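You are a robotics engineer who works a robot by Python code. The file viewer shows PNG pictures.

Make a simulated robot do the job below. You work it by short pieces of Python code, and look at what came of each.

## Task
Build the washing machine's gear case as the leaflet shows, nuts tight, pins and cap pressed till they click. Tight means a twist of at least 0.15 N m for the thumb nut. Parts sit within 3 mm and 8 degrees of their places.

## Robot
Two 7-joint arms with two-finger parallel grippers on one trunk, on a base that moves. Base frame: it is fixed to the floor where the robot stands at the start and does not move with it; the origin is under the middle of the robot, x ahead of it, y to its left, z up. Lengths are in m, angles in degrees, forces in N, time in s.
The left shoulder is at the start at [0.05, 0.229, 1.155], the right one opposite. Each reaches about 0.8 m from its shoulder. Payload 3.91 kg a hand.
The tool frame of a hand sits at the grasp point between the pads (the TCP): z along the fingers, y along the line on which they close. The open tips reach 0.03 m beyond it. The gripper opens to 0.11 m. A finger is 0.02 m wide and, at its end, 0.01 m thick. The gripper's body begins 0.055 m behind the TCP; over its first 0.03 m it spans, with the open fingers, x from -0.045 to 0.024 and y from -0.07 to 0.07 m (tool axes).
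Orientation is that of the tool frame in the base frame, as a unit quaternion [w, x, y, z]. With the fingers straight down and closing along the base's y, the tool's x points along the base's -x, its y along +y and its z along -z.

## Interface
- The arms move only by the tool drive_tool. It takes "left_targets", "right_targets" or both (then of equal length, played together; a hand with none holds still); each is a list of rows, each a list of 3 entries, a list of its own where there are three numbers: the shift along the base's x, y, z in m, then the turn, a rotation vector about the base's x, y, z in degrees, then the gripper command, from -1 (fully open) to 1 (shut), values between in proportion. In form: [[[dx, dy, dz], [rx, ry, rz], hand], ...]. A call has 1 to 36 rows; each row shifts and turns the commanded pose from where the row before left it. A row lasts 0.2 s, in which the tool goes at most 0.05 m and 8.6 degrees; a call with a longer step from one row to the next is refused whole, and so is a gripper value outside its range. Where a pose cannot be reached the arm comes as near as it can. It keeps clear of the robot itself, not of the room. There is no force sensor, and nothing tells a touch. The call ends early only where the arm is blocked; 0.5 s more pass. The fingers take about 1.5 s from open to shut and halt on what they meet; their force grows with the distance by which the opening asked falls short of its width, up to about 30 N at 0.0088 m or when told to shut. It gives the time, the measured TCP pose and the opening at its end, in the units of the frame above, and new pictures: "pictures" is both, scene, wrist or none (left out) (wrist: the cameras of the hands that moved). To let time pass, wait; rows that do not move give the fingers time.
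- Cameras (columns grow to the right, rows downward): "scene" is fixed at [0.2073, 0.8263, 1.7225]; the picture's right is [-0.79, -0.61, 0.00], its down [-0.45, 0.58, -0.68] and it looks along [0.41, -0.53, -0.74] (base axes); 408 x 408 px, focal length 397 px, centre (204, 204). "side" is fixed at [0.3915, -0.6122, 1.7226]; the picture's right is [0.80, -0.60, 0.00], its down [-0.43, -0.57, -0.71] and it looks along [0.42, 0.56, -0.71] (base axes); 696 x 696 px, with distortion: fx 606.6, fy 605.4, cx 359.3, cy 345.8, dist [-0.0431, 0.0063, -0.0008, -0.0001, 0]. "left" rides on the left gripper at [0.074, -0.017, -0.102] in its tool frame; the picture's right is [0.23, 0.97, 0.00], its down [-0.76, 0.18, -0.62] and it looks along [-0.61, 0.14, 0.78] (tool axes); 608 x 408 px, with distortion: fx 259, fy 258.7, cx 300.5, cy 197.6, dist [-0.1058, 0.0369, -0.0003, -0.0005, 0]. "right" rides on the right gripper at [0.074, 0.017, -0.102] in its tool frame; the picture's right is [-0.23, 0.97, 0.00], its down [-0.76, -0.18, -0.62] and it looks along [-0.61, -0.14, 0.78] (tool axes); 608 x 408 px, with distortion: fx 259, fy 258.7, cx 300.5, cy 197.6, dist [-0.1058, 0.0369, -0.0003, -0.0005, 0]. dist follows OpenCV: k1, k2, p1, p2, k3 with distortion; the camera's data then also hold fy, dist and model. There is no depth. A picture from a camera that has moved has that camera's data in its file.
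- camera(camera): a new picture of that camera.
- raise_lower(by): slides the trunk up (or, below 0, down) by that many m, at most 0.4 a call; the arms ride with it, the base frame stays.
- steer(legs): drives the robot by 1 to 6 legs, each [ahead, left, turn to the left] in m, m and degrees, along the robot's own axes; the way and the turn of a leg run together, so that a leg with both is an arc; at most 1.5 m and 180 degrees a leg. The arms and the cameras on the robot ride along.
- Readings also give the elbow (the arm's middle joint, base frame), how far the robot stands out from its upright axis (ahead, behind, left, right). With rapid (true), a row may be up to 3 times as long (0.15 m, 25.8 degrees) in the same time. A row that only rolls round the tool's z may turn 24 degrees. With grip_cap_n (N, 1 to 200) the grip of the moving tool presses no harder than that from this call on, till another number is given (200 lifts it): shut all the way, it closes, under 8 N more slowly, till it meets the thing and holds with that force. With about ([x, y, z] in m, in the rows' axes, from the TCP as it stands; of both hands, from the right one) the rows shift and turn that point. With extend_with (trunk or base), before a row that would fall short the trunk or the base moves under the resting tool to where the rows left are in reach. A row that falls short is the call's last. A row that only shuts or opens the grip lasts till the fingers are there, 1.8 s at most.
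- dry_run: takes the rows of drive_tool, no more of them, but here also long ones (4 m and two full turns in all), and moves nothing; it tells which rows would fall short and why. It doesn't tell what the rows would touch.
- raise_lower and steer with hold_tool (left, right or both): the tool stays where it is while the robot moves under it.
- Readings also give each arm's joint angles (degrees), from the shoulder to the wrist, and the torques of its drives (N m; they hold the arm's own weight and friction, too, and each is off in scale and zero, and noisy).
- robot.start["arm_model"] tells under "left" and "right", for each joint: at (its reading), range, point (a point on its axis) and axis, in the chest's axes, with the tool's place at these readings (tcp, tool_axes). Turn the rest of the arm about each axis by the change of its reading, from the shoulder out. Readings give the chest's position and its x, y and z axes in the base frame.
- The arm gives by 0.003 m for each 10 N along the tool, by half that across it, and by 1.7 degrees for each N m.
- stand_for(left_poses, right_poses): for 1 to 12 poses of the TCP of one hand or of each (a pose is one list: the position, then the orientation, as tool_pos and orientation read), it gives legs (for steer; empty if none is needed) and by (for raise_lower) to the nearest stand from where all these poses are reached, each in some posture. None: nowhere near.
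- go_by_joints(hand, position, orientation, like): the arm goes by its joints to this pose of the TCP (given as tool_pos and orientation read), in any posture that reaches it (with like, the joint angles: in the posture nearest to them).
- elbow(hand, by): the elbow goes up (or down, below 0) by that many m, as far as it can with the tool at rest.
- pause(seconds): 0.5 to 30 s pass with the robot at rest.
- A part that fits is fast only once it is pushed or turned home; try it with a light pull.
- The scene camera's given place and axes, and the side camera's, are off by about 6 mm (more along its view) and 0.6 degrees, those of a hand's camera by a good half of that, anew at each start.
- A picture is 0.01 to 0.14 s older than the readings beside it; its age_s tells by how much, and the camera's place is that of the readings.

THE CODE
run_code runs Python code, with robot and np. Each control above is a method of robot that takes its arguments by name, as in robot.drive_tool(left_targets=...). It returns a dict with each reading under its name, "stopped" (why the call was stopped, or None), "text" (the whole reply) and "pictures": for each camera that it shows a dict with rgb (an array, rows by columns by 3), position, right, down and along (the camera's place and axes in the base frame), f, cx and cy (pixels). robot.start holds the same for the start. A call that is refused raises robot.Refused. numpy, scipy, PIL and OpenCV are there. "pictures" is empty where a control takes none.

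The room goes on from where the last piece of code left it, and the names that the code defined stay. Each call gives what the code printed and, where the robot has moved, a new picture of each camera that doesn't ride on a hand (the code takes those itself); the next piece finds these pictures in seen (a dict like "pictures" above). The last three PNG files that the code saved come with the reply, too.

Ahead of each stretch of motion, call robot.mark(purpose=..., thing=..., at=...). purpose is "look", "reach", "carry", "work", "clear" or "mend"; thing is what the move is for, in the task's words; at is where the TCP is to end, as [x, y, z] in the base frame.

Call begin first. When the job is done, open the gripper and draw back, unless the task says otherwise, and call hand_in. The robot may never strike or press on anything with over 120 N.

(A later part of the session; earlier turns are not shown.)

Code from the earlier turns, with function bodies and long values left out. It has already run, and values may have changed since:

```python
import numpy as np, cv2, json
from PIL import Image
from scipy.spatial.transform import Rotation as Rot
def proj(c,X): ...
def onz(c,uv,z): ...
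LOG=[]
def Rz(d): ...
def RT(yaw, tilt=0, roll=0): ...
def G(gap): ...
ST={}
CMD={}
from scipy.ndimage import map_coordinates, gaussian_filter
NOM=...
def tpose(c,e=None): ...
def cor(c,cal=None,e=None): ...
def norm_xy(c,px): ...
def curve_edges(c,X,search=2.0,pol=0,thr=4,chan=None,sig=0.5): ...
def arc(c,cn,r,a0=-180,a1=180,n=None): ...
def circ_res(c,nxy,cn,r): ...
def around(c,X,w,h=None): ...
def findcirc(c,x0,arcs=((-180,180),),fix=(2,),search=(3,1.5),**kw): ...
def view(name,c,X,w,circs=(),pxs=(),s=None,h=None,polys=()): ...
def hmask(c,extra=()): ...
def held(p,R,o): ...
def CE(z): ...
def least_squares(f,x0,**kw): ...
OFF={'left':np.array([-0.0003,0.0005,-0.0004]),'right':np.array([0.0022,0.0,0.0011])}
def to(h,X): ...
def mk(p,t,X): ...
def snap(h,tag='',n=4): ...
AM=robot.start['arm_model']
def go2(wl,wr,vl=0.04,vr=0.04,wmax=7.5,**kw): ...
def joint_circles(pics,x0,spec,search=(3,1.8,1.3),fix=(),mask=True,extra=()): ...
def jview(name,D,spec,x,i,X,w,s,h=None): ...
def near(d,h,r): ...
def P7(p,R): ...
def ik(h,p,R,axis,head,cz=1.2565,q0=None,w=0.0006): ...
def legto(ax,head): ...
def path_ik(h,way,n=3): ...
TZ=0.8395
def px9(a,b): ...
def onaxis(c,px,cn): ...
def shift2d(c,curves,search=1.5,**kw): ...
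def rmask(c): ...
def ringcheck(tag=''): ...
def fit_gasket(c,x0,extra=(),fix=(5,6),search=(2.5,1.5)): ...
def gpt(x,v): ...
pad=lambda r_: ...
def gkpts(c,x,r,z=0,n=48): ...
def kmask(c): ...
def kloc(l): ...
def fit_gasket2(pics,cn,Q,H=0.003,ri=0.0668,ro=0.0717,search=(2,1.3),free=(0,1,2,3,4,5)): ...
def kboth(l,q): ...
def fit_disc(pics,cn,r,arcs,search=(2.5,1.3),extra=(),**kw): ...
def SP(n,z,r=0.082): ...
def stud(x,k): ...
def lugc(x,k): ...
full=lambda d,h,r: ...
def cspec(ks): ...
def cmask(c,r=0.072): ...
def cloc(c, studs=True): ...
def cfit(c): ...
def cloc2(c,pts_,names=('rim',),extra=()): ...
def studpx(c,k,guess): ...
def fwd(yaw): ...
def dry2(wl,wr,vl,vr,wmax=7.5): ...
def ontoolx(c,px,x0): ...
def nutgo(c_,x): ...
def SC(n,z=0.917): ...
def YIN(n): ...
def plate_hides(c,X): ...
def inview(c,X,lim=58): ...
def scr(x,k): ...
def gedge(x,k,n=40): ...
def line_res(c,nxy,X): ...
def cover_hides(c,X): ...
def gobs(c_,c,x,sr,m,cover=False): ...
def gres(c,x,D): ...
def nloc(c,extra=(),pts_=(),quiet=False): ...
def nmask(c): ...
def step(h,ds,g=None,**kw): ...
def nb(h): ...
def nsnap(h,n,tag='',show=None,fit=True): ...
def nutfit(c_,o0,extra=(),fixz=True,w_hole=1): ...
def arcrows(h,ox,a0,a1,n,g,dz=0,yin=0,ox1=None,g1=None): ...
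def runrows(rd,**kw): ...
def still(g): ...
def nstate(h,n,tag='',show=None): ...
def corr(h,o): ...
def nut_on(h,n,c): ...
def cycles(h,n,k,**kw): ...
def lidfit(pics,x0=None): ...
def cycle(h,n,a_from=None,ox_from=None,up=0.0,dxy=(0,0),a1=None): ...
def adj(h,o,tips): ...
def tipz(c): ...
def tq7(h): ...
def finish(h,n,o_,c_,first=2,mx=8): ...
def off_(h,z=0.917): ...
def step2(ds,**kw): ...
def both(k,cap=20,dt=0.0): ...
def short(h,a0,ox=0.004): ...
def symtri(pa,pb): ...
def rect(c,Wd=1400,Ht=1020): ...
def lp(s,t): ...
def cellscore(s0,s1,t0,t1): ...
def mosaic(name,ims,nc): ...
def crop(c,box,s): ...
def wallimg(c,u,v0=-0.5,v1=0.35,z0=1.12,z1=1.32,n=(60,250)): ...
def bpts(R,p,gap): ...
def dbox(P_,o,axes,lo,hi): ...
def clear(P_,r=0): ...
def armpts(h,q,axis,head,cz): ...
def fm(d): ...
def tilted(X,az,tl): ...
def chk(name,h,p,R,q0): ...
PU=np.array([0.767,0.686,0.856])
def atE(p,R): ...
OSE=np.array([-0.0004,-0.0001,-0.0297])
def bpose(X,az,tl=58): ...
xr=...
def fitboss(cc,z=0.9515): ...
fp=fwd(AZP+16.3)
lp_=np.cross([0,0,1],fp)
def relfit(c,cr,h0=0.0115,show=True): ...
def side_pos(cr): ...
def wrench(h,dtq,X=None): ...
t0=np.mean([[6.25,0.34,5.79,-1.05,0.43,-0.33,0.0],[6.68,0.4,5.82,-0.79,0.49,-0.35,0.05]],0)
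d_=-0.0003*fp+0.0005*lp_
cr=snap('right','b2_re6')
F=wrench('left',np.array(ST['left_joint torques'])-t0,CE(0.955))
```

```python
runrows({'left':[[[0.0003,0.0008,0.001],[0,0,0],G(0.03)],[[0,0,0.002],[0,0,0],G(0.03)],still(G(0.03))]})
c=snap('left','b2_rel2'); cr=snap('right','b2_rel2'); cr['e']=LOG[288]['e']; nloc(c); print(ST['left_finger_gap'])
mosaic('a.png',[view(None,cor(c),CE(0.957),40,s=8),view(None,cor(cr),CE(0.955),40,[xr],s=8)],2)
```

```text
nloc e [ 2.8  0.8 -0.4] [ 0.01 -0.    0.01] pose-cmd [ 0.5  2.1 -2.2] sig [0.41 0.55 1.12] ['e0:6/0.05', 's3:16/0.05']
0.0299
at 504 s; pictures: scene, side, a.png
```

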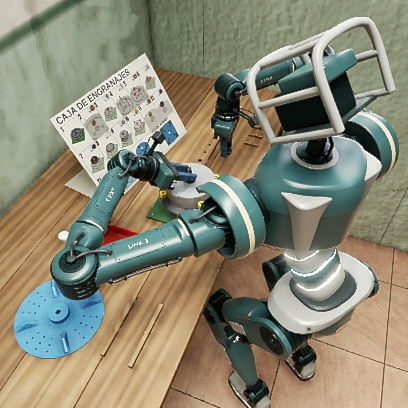

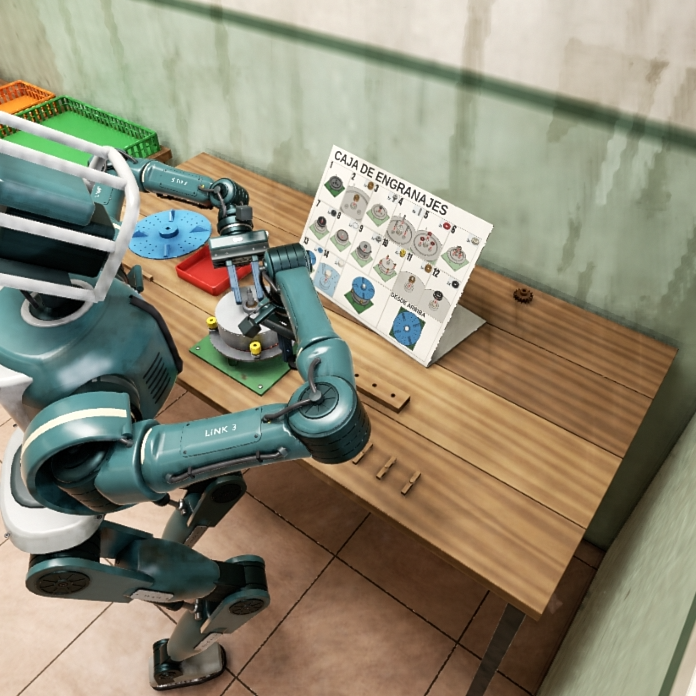

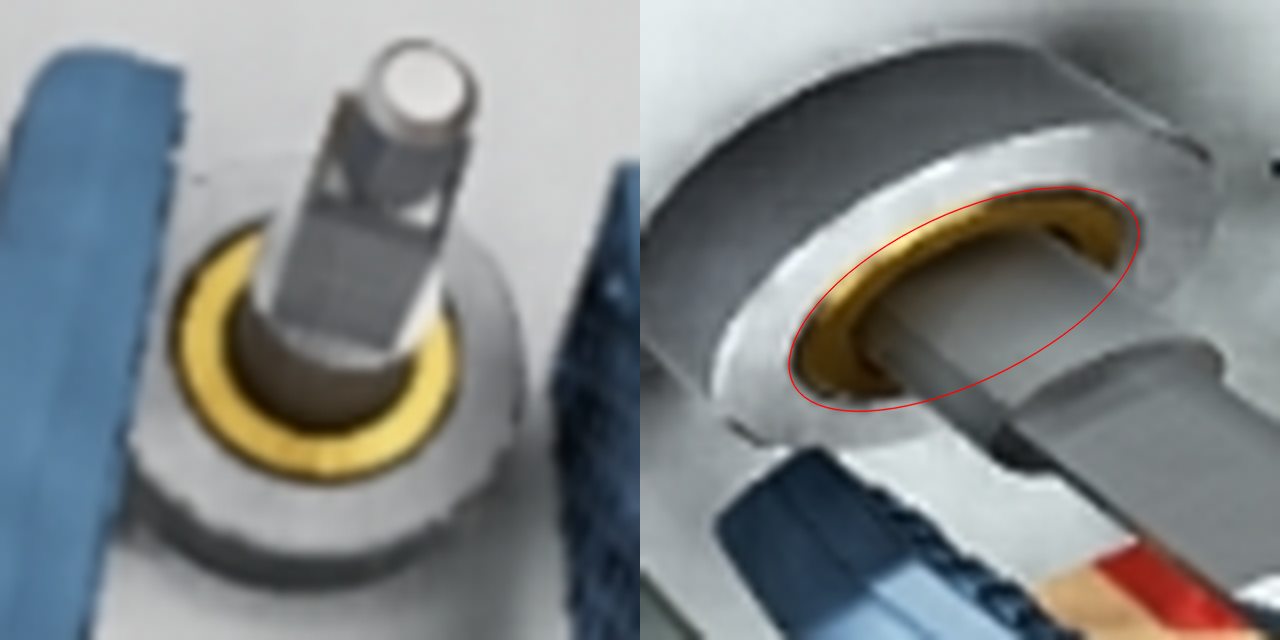

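```python
cc=cor(c); c_b2=c; cr_b2=cr
def sq_edges(cc,cn,ang,hw,z,k,L=0.0038):
    nrm=fwd(ang+90*k); t_=np.cross([0,0,1],nrm); return np.r_[cn[:2],z]+hw*nrm+np.linspace(-L,L,14)[:,None]*t_
xb,e,px=fitboss(cc); print((xb[:2]-CE(0)[:2])*1000,xb[3],e)
box=np.array(around(cc,CE(0.957),40)[:2])
for nm,z,pp in(('bottom',0.963,((272,316),(388,346))),('top',0.979,((303,208),(428,240)))):
    a_,b_=[onz(cc,box+np.array(q_)/8,z) for q_ in pp]; X_=np.linspace(a_,b_,16)[2:-2]; px=curve_edges(cc,X_,1.2,thr=4); P_=np.array([onz(cc,u_,z) for u_ in px])
    dv=np.linalg.svd(P_-P_.mean(0))[2][0]; print(nm,len(px),'normal az',(np.degrees(np.arctan2(dv[1],dv[0])))%90,'length',np.linalg.norm(b_-a_),'dist',abs(np.cross(dv,P_.mean(0)-np.r_[xb[:2],z])[2]))
cand=[]
for c_ in LOG:
    if c_['cam'] in NOM and c_['tag']!='tw':
        k=cor(c_)
        if inview(k,PU[None],60)[0]:
            u_=proj(k,PU).astype(int)
            if not hmask(c_)[u_[1],u_[0]]: cand.append((round(float(np.linalg.norm(k['position']-PU)),3),c_['i'],c_['tag']))
print(sorted(cand)[:10])
mosaic('a.png',[view(None,cor(LOG[i]),PU,110,[[*PU,0.023],[PU[0],PU[1],TZ+0.004,0.095]],s=3) for _,i,_ in sorted(cand)[:4]],2)
```

```text
[-0.1092 -0.5097] 0.016881227743701238 0.24108172368231634
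bottom 12 normal az 62.12542648757292 length 0.00859007755779178 dist 0.004322573680538425
top 10 normal az 73.94336980378333 length 0.008347365615409616 dist 0.0034167153900244896
[(0.259, 123, 'gasket_pre'), (0.305, 126, 'gasket_up'), (0.359, 137, 'gasket_wait'), (0.376, 113, 'gear_at'), (0.407, 148, 'watchE'), (0.408, 153, ''), (0.408, 155, ''), (0.408, 157, ''), (0.408, 159, ''), (0.461, 281, 'travel')]
at 504 s; pictures: a.png
```

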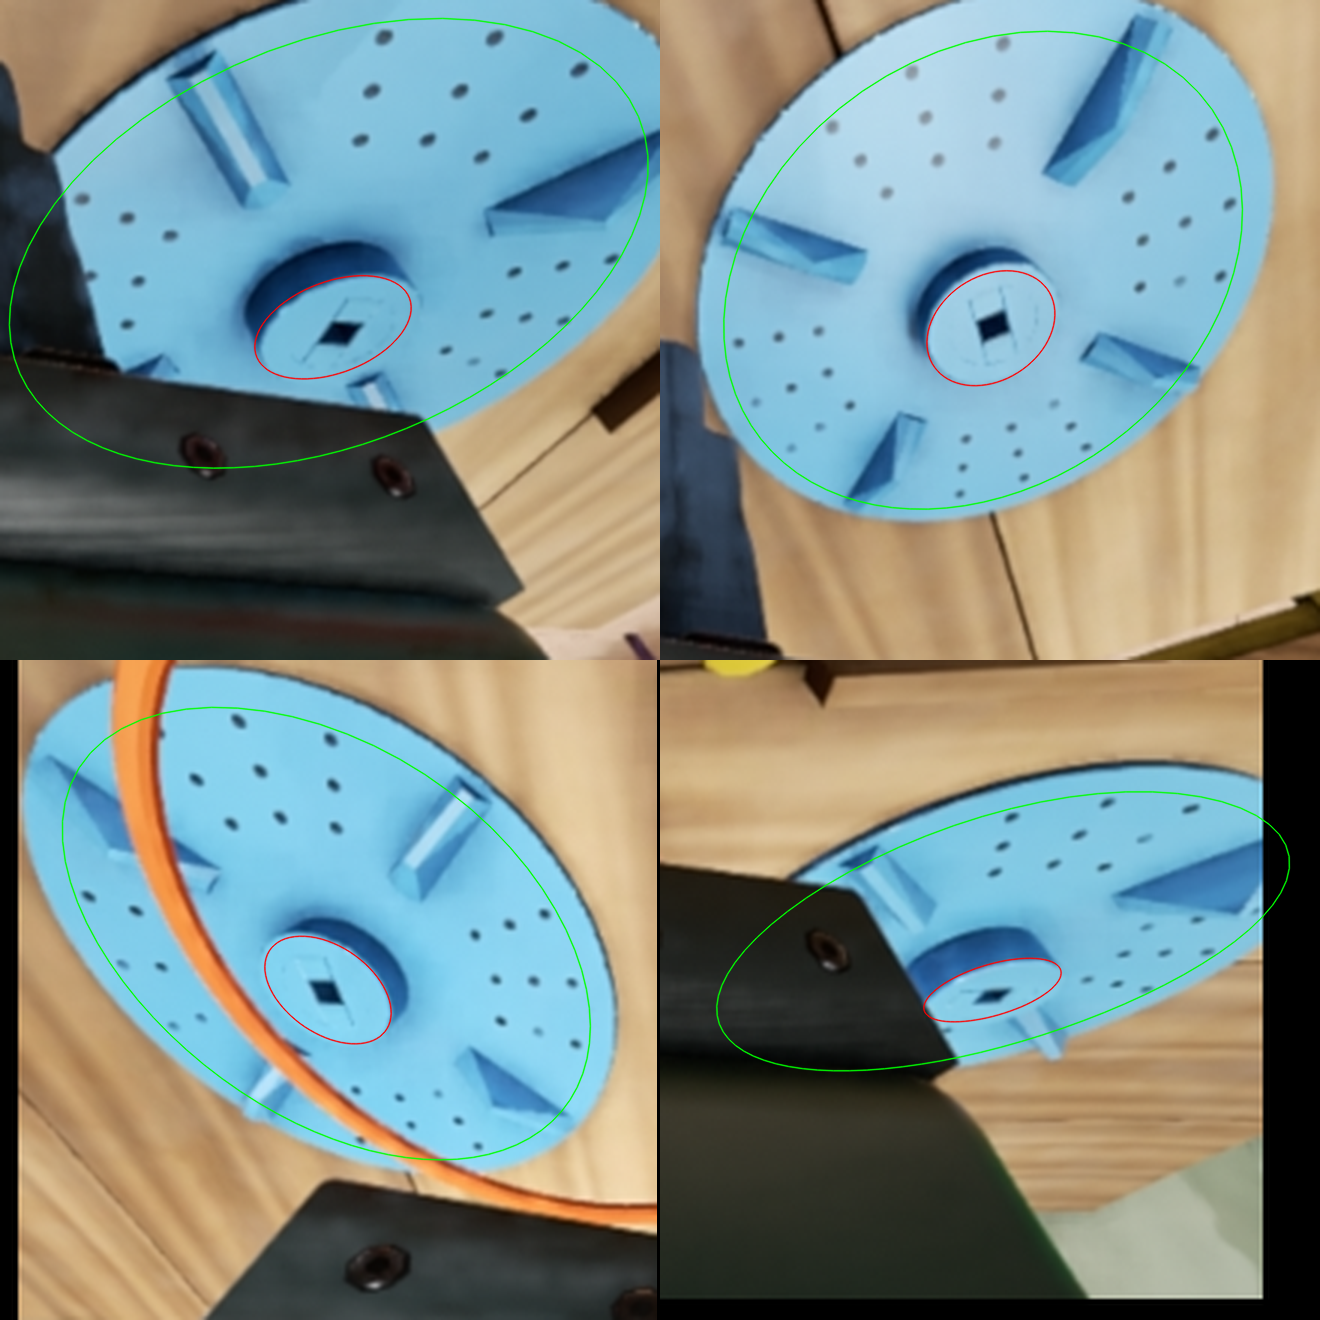

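```python
def topview(c_,cn,z,half,n=700):
    g=np.linspace(half,-half,n); X_=np.stack([cn[0]+g[:,None]+0*g[None],cn[1]+g[None]+0*g[:,None],np.full((n,n),z)],-1)   # x up, y to the left
    u_=(proj(cor(c_),X_.reshape(-1,3))-0.5).reshape(n,n,2).astype(np.float32)
    return cv2.remap(np.clip(c_['rgb'],0,255).astype(np.uint8),u_[...,0],u_[...,1],cv2.INTER_CUBIC)
mosaic('a.png',[topview(LOG[i],PU,0.8575,0.075,600) for i in(123,126,137)],3)
im=rect(LOG[221],2800,2040); Image.fromarray(im[1380:2040,0:1000]).save('b.png')
```

```text
at 504 s; pictures: a.png, b.png
```

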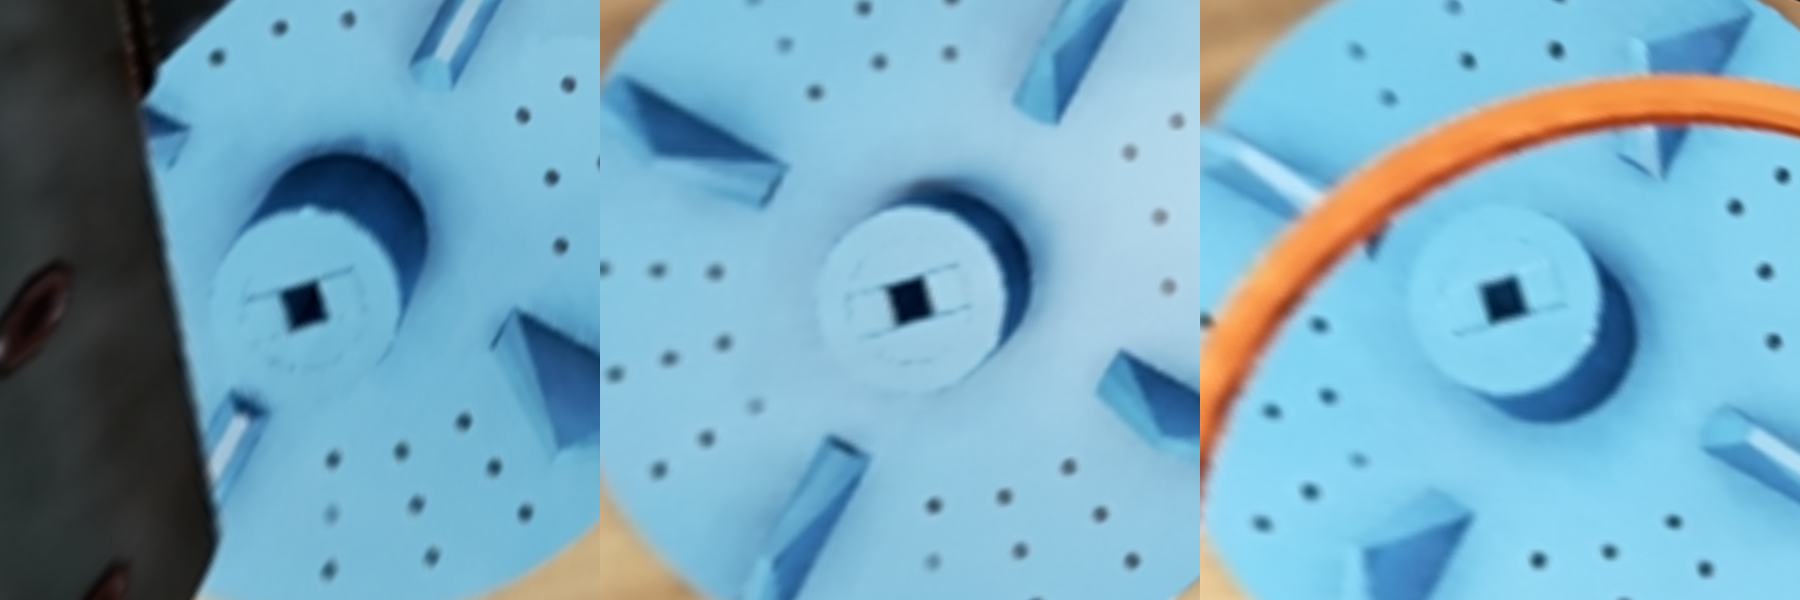

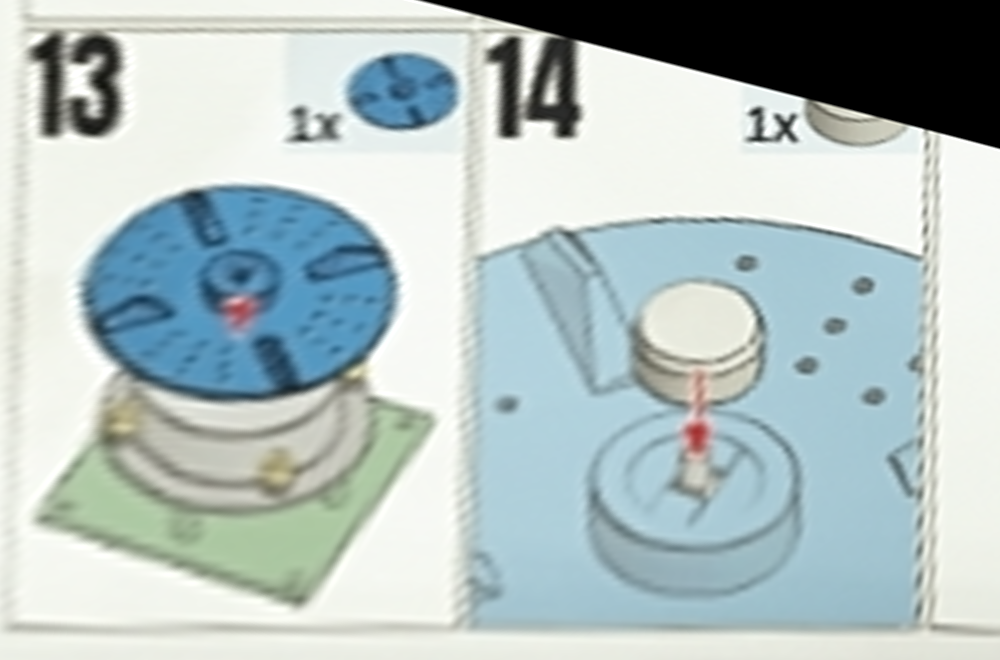

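```python
BLU=dict(thr=6,chan=(-1,0,1),pol=1)
specP=[(lambda x:((x[0],x[1],x[2]),x[3]),near,dict(thr=8,pol=1)),(lambda x:((x[0],x[1],x[4]),x[3]),near,dict(thr=8,pol=-1)),(lambda x:((x[0],x[1],x[4]),x[5]),full,dict(thr=10,pol=1,chan=(-0.5,0.3,1.2)))]
XP,e,D=joint_circles([123,126,148,113],[0.7668,0.6845,0.8575,0.023,0.8425,0.108],specP,search=(4,2.5,1.5)); print(XP,e)
mosaic('a.png',[jview(None,D,specP,XP,i,XP[:3],130,3) for i in(123,126)],2)
def holes_angle(c_,cn,z):
    im=topview(c_,cn,z,0.11,880).astype(float)[...,2]; dd=gaussian_filter(im,12)-gaussian_filter(im,3); n,lab,st,ce=cv2.connectedComponentsWithStats((dd>16).astype(np.uint8)); g=0.22/879; out=[]
    for k in range(1,n):
        if 40<st[k,4]<260 and abs(st[k,2]-st[k,3])<5:
            x_,y_=0.11-ce[k,1]*g,0.11-ce[k,0]*g
            if 0.05<np.hypot(x_,y_)<0.1: out.append((round(np.hypot(x_,y_)*1000,1),round(np.degrees(np.arctan2(y_,x_))%90,1)))
    return sorted(out,key=lambda t:t[1])
print(holes_angle(LOG[126],XP,XP[4]))
```

```text
[0.7668 0.6842 0.8578 0.0236 0.8442 0.1048] 0.2052746339653481
[(np.float64(59.6), np.float64(14.9)), (np.float64(89.5), np.float64(15.1)), (np.float64(75.9), np.float64(15.9)), (np.float64(61.0), np.float64(15.9)), (np.float64(90.9), np.float64(16.0)), (np.float64(74.1), np.float64(32.9)), (np.float64(88.9), np.float64(33.2)), (np.float64(75.9), np.float64(33.6)), (np.float64(61.0), np.float64(33.6)), (np.float64(90.7), np.float64(33.7)), (np.float64(58.4), np.float64(34.7)), (np.float64(60.0), np.float64(86.9)), (np.float64(89.8), np.float64(87.3)), (np.float64(75.8), np.float64(88.3)), (np.float64(90.8), np.float64(88.3)), (np.float64(61.0), np.float64(88.4)), (np.float64(74.4), np.float64(89.1))]
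at 504 s; pictures: a.png
```

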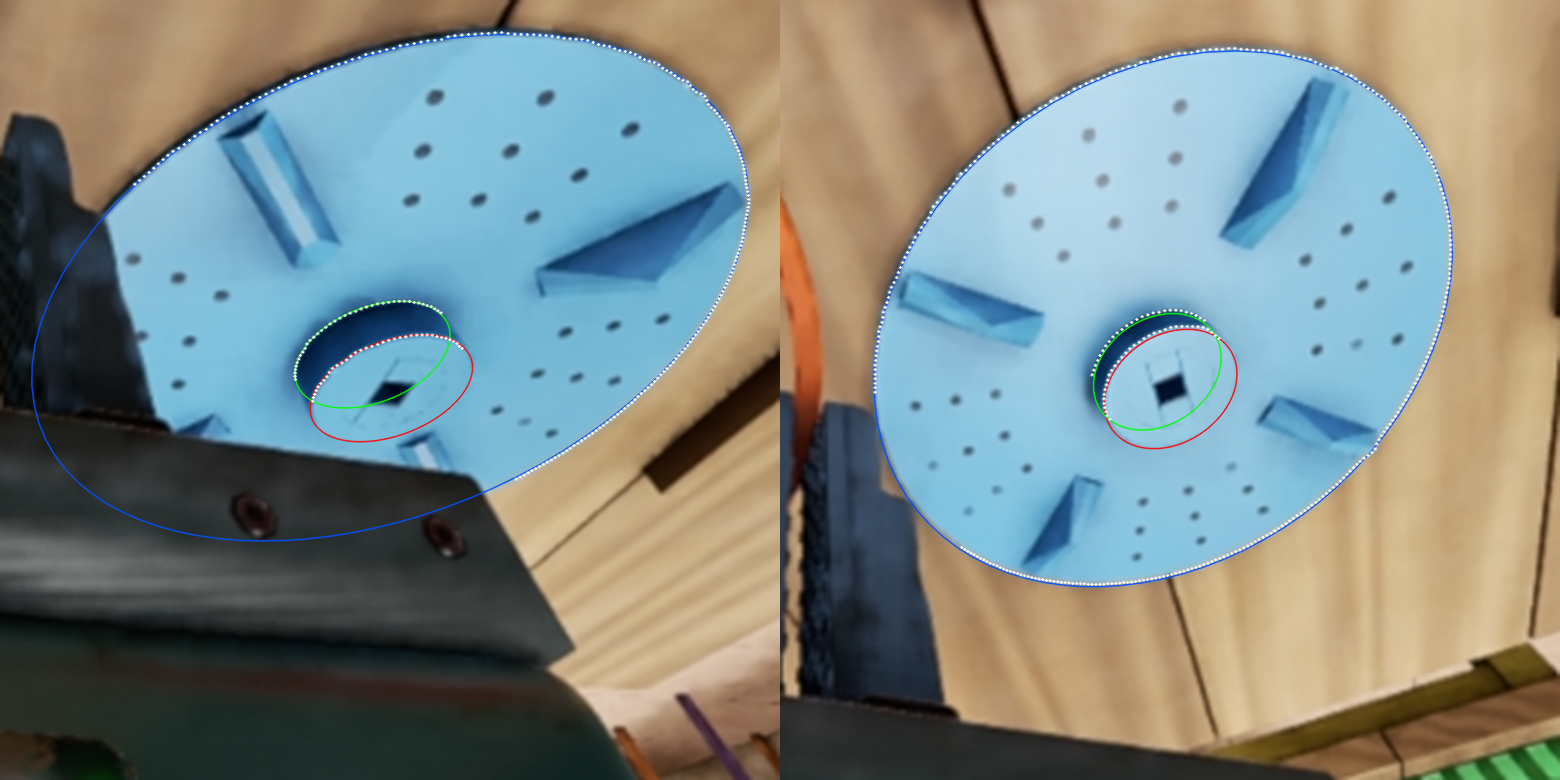

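```python
YP=105.7; pl=CMD['left'][0]; pr=CMD['right'][0]; OFF['right']=tpose(cr_b2)[0]-cr_b2['cp']; OFF['right'][2]=0.0; OFF['left']=np.zeros(3); print(OFF)
wl=[(pl-0.045*fp+[0,0,0.03],None,None),(np.r_[XP[:2],0.955],RT(YP),G(0.062)),(np.r_[XP[:2],0.881],None,None)]
SH=CE(0)+[-0.0002,-0.0004,0]
wr=[(pr+[0,0.01,0.075],None,None),(to('right',SH+[0,0,1.04]),RT(16),None),(to('right',SH+[0,0,1.028]),None,None)]
VL=[0.025,0.045,0.025]; VR=[0.025,0.035,0.008]
print(dry2(wl,wr,VL,VR)); path_ik('left',wl); path_ik('right',wr)
```

```text
{'left': array([0., 0., 0.]), 'right': array([ 0.0001, -0.0001,  0.    ])}
16 11 every row is in reach
True
2 [0.823 0.07  1.007] 71 [ 95.  93. -83. 126. -37.  71. -61.] 0.0 elbow uv [0.79 0.46 1.07]
5 [0.854 0.179 0.992] 81 [ 96. 107. -79. 123. -46.  89. -57.] 0.0 elbow uv [0.72 0.5  1.06]
8 [0.885 0.287 0.976] 91 [ 93. 116. -74. 117. -60. 101. -61.] 0.0 elbow uv [0.68 0.51 1.06]
11 [0.915 0.396 0.961] 102 [ 87. 121. -73. 109. -77. 104. -69.] 0.0 elbow uv [0.65 0.52 1.08]
14 [0.928 0.442 0.894] 106 [ 86. 123. -85. 106. -87.  91. -72.] 0.0 elbow uv [0.64 0.51 1.08]
15 [0.928 0.442 0.881] 106 [ 86. 123. -87. 107. -88.  89. -72.] 0.0 elbow uv [0.64 0.51 1.08]
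2 [ 0.732 -0.148  1.033] 19 [ 113.   15.  -85.  101.  -66.   96. -129.] 0.0 elbow uv [ 0.55 -0.38  1.18]
5 [ 0.767 -0.042  1.039] 17 [ 115.   -5.  -84.   87.  -65.   95. -121.] 0.0 elbow uv [ 0.6  -0.29  1.2 ]
7 [ 0.778 -0.009  1.028] 16 [ 115.  -11.  -85.   83.  -66.   93. -119.] 0.0 elbow uv [ 0.61 -0.26  1.19]
at 504 s; pictures: scene, side
```

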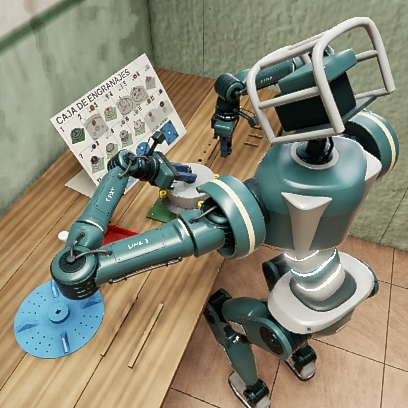

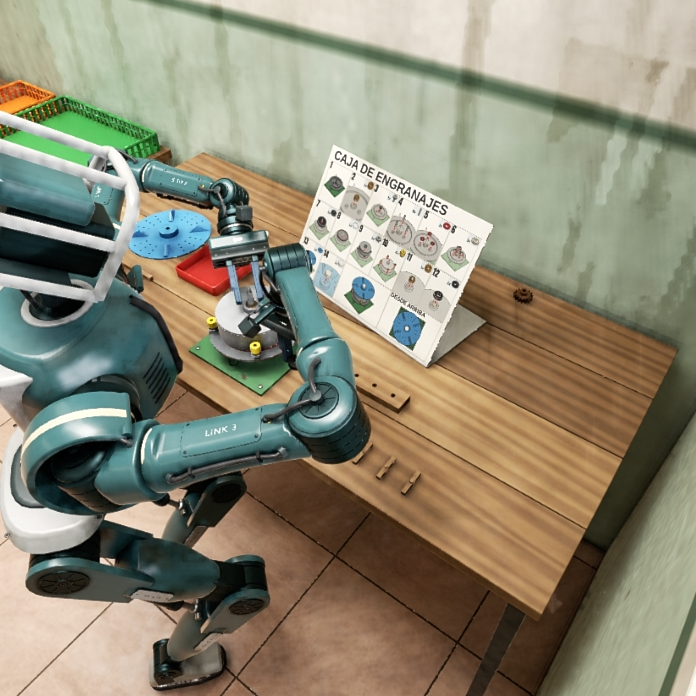

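```python
mk('carry','seal',SH+[0,0,1.028]); go2(wl,wr,VL,VR)
c=snap('right','seal_over'); cl_=snap('left','puls_at'); nloc(c); p,R=tpose(c); cc=cor(c); sb=held(p,R,OSE); print('seal bottom',(sb-CE(0))*1000)
view('a.png',cc,CE(0.985),60,[[*sb,0.0175],[*sb,0.0072],[*(sb+[0,0,0.0062]),0.0175],[*(SH+[0,0,0.9515]),0.017],[*(SH+[0,0,0.991]),0.003],[*(SH+[0,0,0.963]),0.007]],s=8)
Image.fromarray(crop(cl_,(0,0,608,408),2)).save('b.png')
```

```text
left t=507.7 pos [0.7667 0.684  0.8792] uv [0.9279 0.4413] err_mm [-0.1 -0.2 -1.8] rot_err [-0.25  0.05 -0.01] yaw 105.7 gap 0.0619 q [80.6, 123.9, -84.9, 106.3, -85.5, 86.0, -73.3] stop None
right t=507.7 pos [0.7489 0.2089 1.0265] uv [ 0.7774 -0.0097] err_mm [-0.2 -0.6 -1.5] rot_err [-0.02  0.11  0.1 ] yaw 16.1 gap 0.0336 q [115.5, -11.1, -84.9, 82.4, -65.2, 93.2, -119.4] stop None
  nloc e [ 0.6 -0.1 -0.5] [ 0.   -0.01  0.01] pose-cmd [ 0.3 -0.4 -1.9] sig [0.25 0.26 0.26] ['e1:6/0.00', 's2:16/-0.01', 'e3:9/0.04']
seal bottom [ -0.3935  -0.985  996.3927]
at 508 s; pictures: scene, side, a.png, b.png
```

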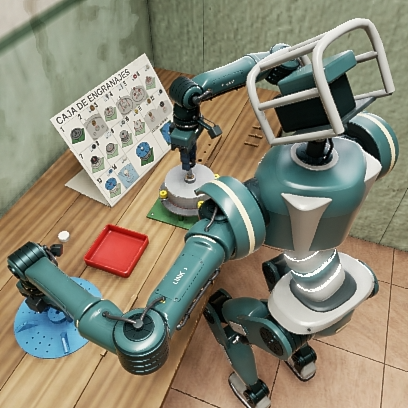

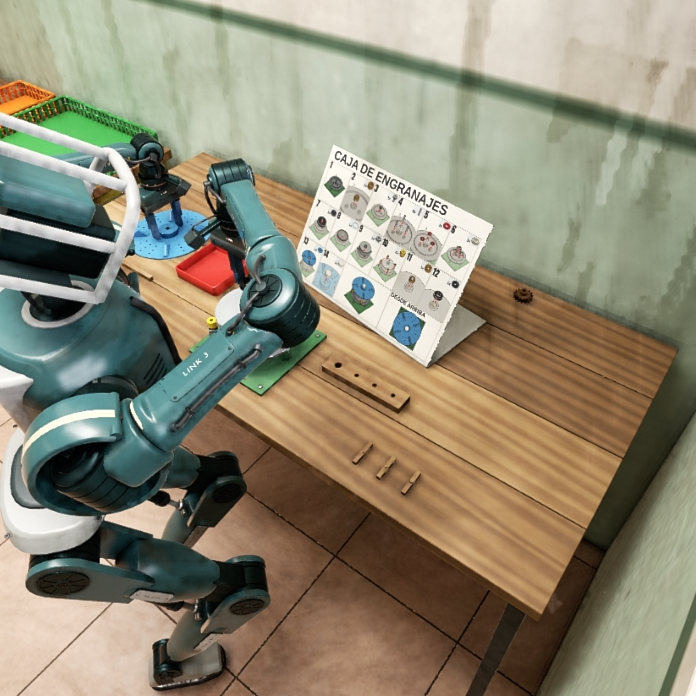

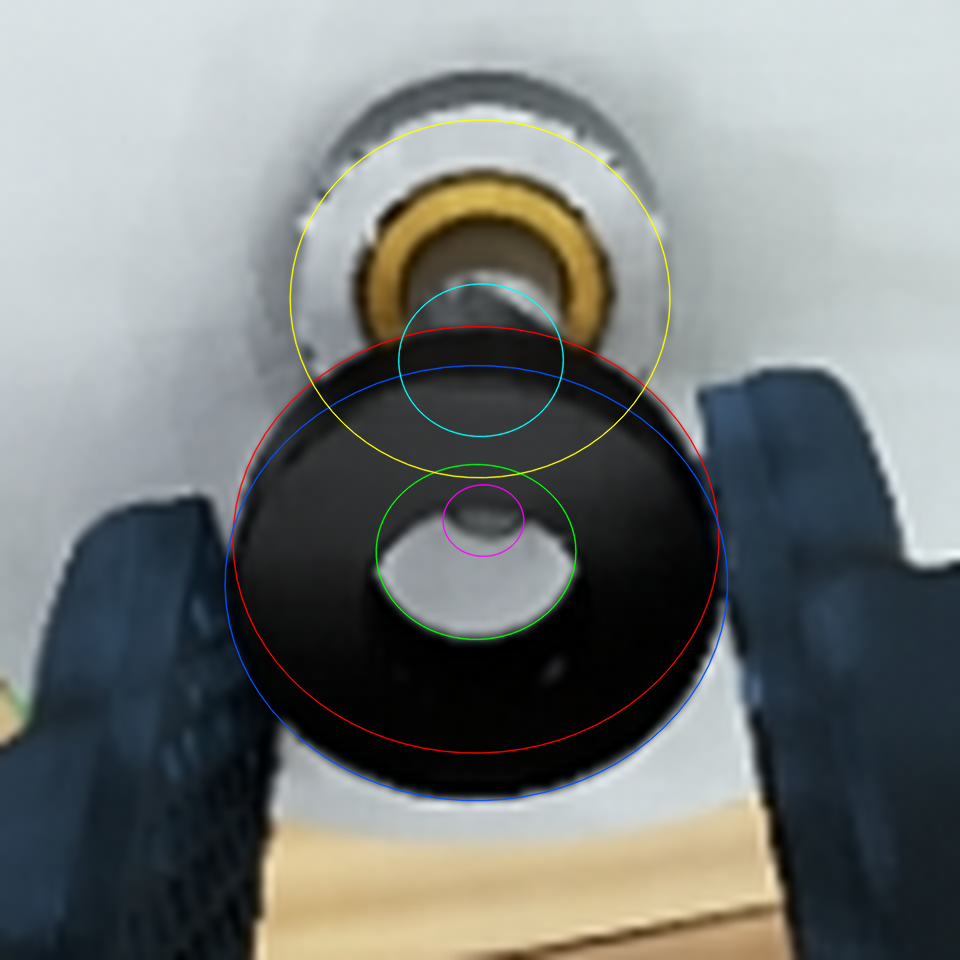

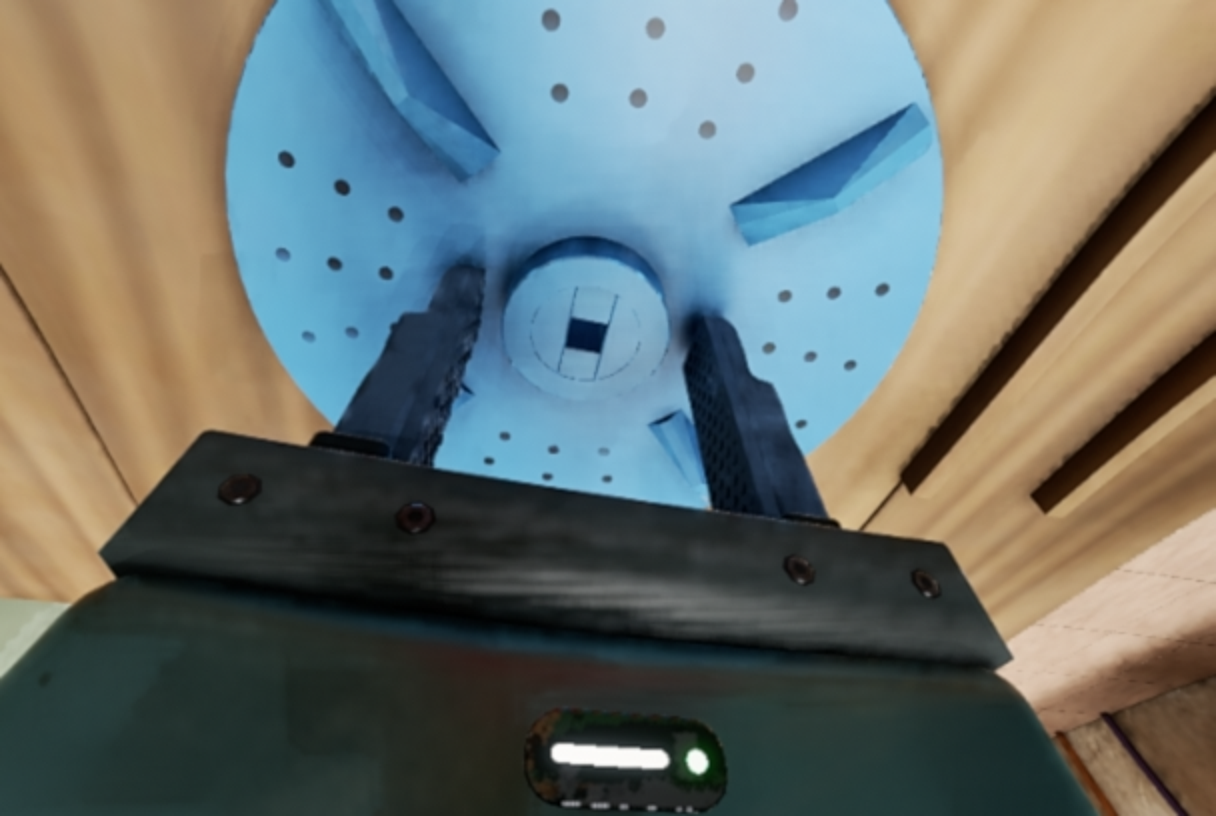

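```python
def bossfit(c,z0=0.951,full_=False):
    cc=cor(c); x=np.array([*(SH[:2]-0.001*fwd(16)[:2]),z0,0.0169,0.0113])
    def C_(x): return [(np.r_[x[:2],x[2]-0.0118],x[3],(-55,55),dict(pol=-1,thr=6)),(x[:3],x[3]-0.0002,(-50,50),dict(pol=1,thr=6)),(x[:3],x[4],(-100,100),dict(pol=-1,thr=8,chan=(0,0,1)))]
    for sr in(2,1.3):
        D=[curve_edges(cc,arc(cc,cn,r_,*A_,24),sr,**kw) for cn,r_,A_,kw in C_(x)]; N_=[norm_xy(cc,px) for px in D]
        f=lambda y:np.concatenate([circ_res(cc,n,t[0],t[1]) for t,n in zip(C_(np.r_[y[:2],z0,y[2:]]),N_)])
        y=least_squares(f,np.r_[x[:2],x[3:]],loss='soft_l1',f_scale=0.3,x_scale=0.001).x; x=np.r_[y[:2],z0,y[2:]]
    return x,D,C_(x)
xb,D,T_=bossfit(c); print((xb[:2]-CE(0)[:2])*1000,xb[3:])
xs,e,pxs=findcirc(cc,[*sb,0.0072],arcs=((115,245),),search=(1.5,1.2),fix=(2,3),pol=1,thr=10); print('seal bore',(xs[:2]-CE(0)[:2])*1000,e)
xo,e,pxo=findcirc(cc,[*(sb+[0,0,0.0005]),0.0175],arcs=((35,65),(-65,-35)),search=(1.5,1.2),fix=(2,3),pol=-1,thr=10); print('seal rim',(xo[:2]-CE(0)[:2])*1000,e)
xp,e,pxp=findcirc(cc,[*xb[:2],0.9895,0.0038],arcs=((130,230),),search=(2,1.2),fix=(2,3),pol=-1,thr=10); print('pin',(xp[:2]-CE(0)[:2])*1000,e)
view('a.png',cc,CE(0.975),45,[[*t[0],t[1]] for t in T_]+[xs,xo,xp],D+[pxs,pxo,pxp],s=10);
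```

```text
[-1.1233 -0.1482] [0.0168 0.0117]
seal bore [-0.5438 -1.0212] 0.07518861415883431
seal rim [-0.1271 -1.0125] 0.3443463925713894
pin [-1.575   0.0262] 0.08945559598588293
at 508 s; pictures: a.png
```

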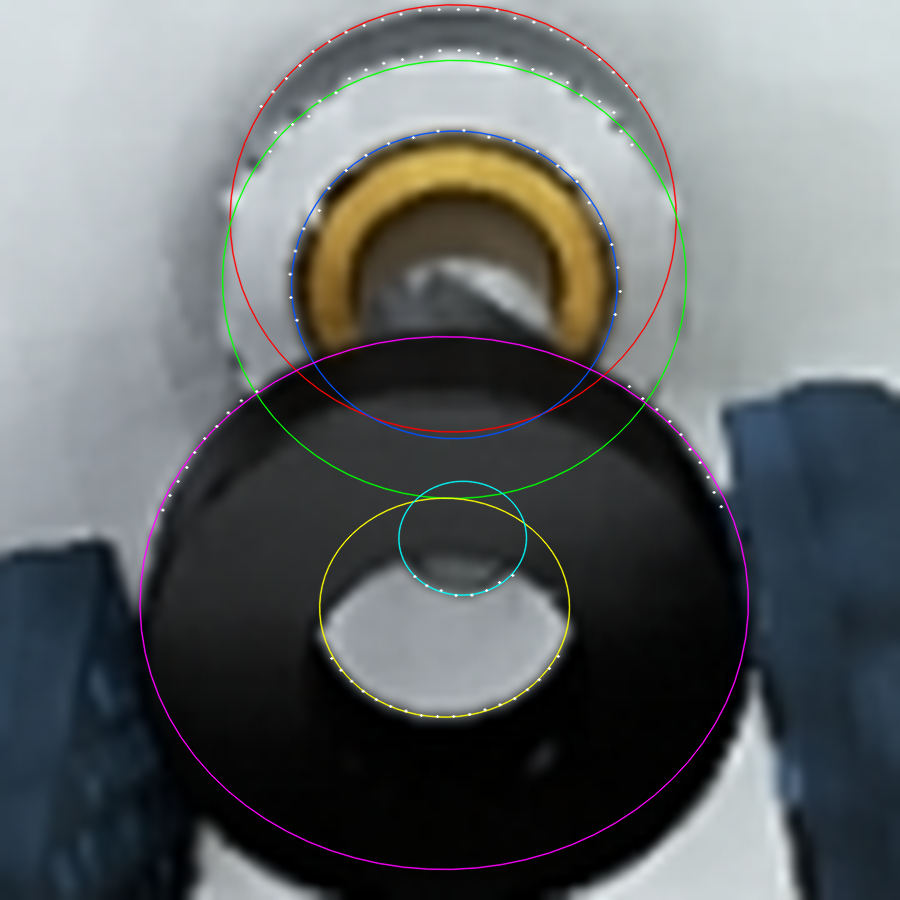

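```python
mk('carry','seal',SH+[0,0,0.9807])
step('right',[[-0.0008,0.00095,-0.002],[0,0,-0.005],[0,0,-0.005],[0,0,-0.002]]); tq_free=np.array(ST['right_joint torques'])
c=snap('right','seal_pin'); nloc(c); p,R=tpose(c); cc=cor(c); sb=held(p,R,OSE); print('seal bottom',(sb-CE(0))*1000)
xb,D,T_=bossfit(c); print('boss',(xb[:2]-CE(0)[:2])*1000,xb[3:])
view('a.png',cc,CE(0.975),50,[[*t[0],t[1]] for t in T_]+[[*sb,0.0072],[*(sb+[0,0,0.007]),0.0074],[sb[0],sb[1],0.9895,0.0038]],D,s=9);
```

```text
nloc e [-0.2  0.6 -0.3] [0.01 0.   0.  ] pose-cmd [-0.2  0.1 -1.7] sig [0.26 0.5  1.07] ['s2:16/0.01', 'e3:9/-0.04']
seal bottom [ -1.691    0.5418 982.5693]
boss [-0.7358 -0.4083] [0.017  0.0118]
at 509 s; pictures: scene, side, a.png
```

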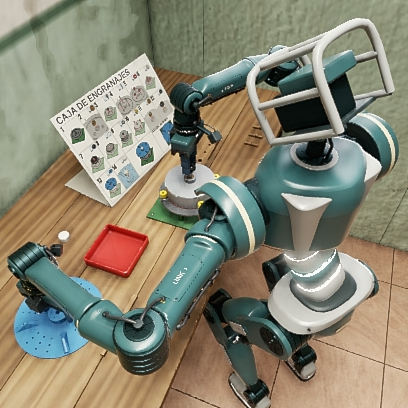

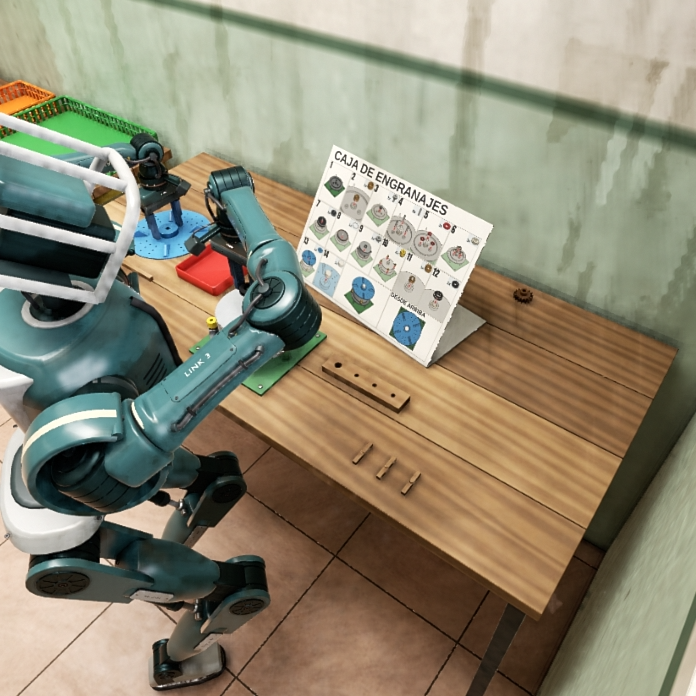

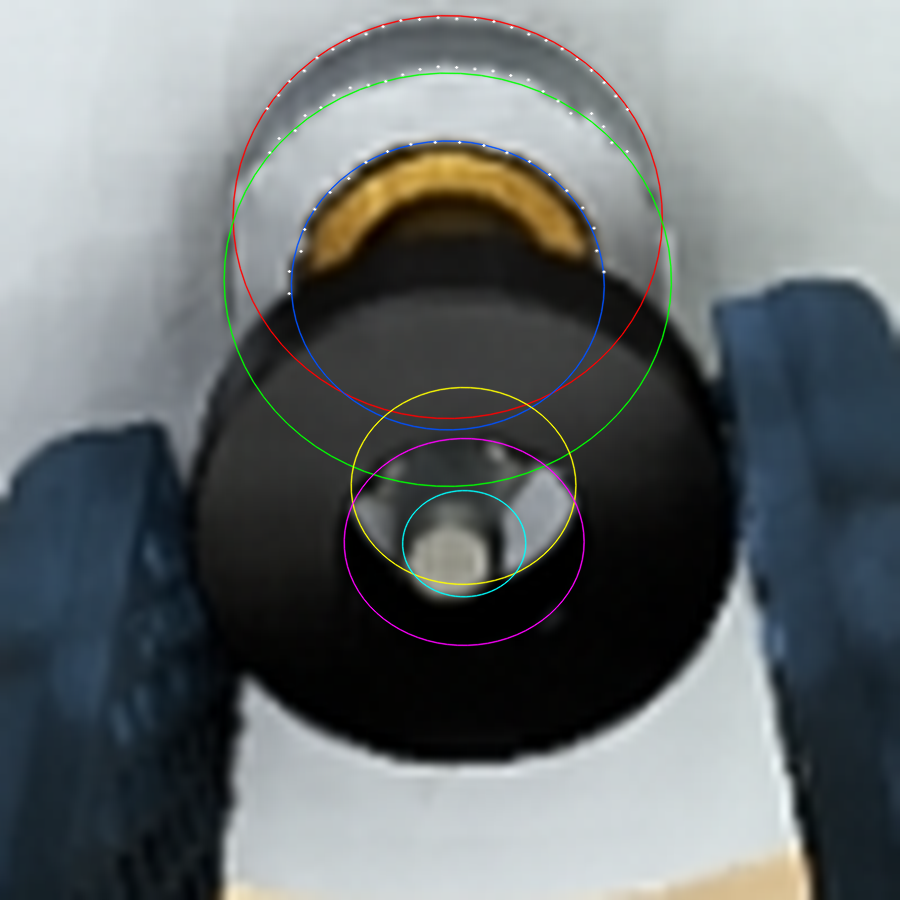

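```python
def sealstate(tag):
    c=snap('right',tag); nloc(c,quiet=True); p,R=tpose(c); cc=cor(c); sb=held(p,R,OSE); F=wrench('right',np.array(ST['right_joint torques'])-tq_free,sb)
    xp,e,px=findcirc(cc,[sb[0],sb[1],0.991,0.0026],search=(2,1.2),pol=1,thr=8)
    xo,e,pxo=findcirc(cc,[*(sb+[0,0,0.0062]),0.0175],arcs=((140,165),(195,220)),search=(2,1.2),fix=(2,3),pol=-1,thr=10)
    print('seal bottom',((sb-CE(0))*1000).round(1),'pin top off',((xp[:2]-sb[:2])*1000).round(2),'rim off',((xo[:2]-sb[:2])*1000).round(2),'cmd z',CMD['right'][0][2].round(4),'meas z',ST['right_tool_pos'][2],'F',F.round(1))
    view('a.png',cc,CE(0.97),55,[[*sb,0.0175],[*(sb+[0,0,0.0062]),0.0175],[*(sb+[0,0,0.007]),0.0074],xp],s=8); return c,sb,xp
step('right',[[0.0006,-0.0008,-0.0008],[0,0,-0.002],[0,0,-0.003],[0,0,-0.004],[0,0,-0.004],[0,0,-0.002]])
c,sb,xp=sealstate('seal_sq')
```

```text
seal bottom [ -0.5  -1.8 967.6] pin top off [0.03 0.93] rim off [-0.05 -0.05] cmd z 0.9982 meas z 0.9978 F [ 0.   0.3 -0.9]
at 510 s; pictures: scene, side, a.png
```

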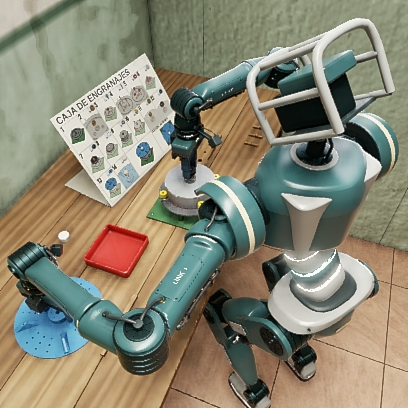

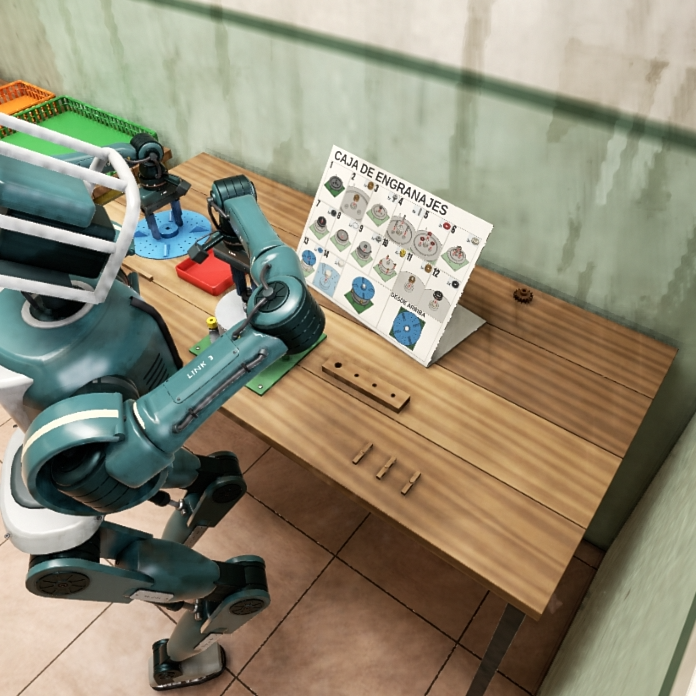

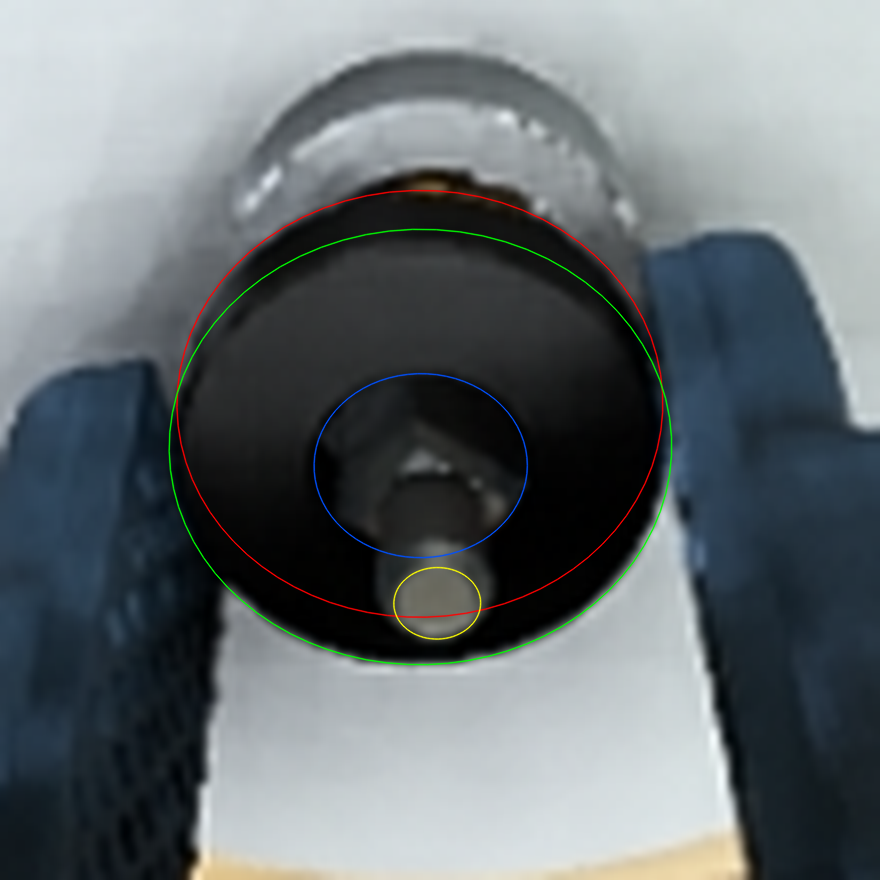

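```python
step('right',[[0,0.0007,-0.001],[0,0,-0.002],[0,0,-0.002],[0,0,-0.002],[0,0,-0.002]])
c,sb,xp=sealstate('seal_sh')
```

```text
seal bottom [ -0.3   0.5 963.8] pin top off [-0.63 -0.2 ] rim off [-0.01 -0.06] cmd z 0.9892 meas z 0.9944 F [  0.1   1.3 -13.4]
at 512 s; pictures: scene, side, a.png
```

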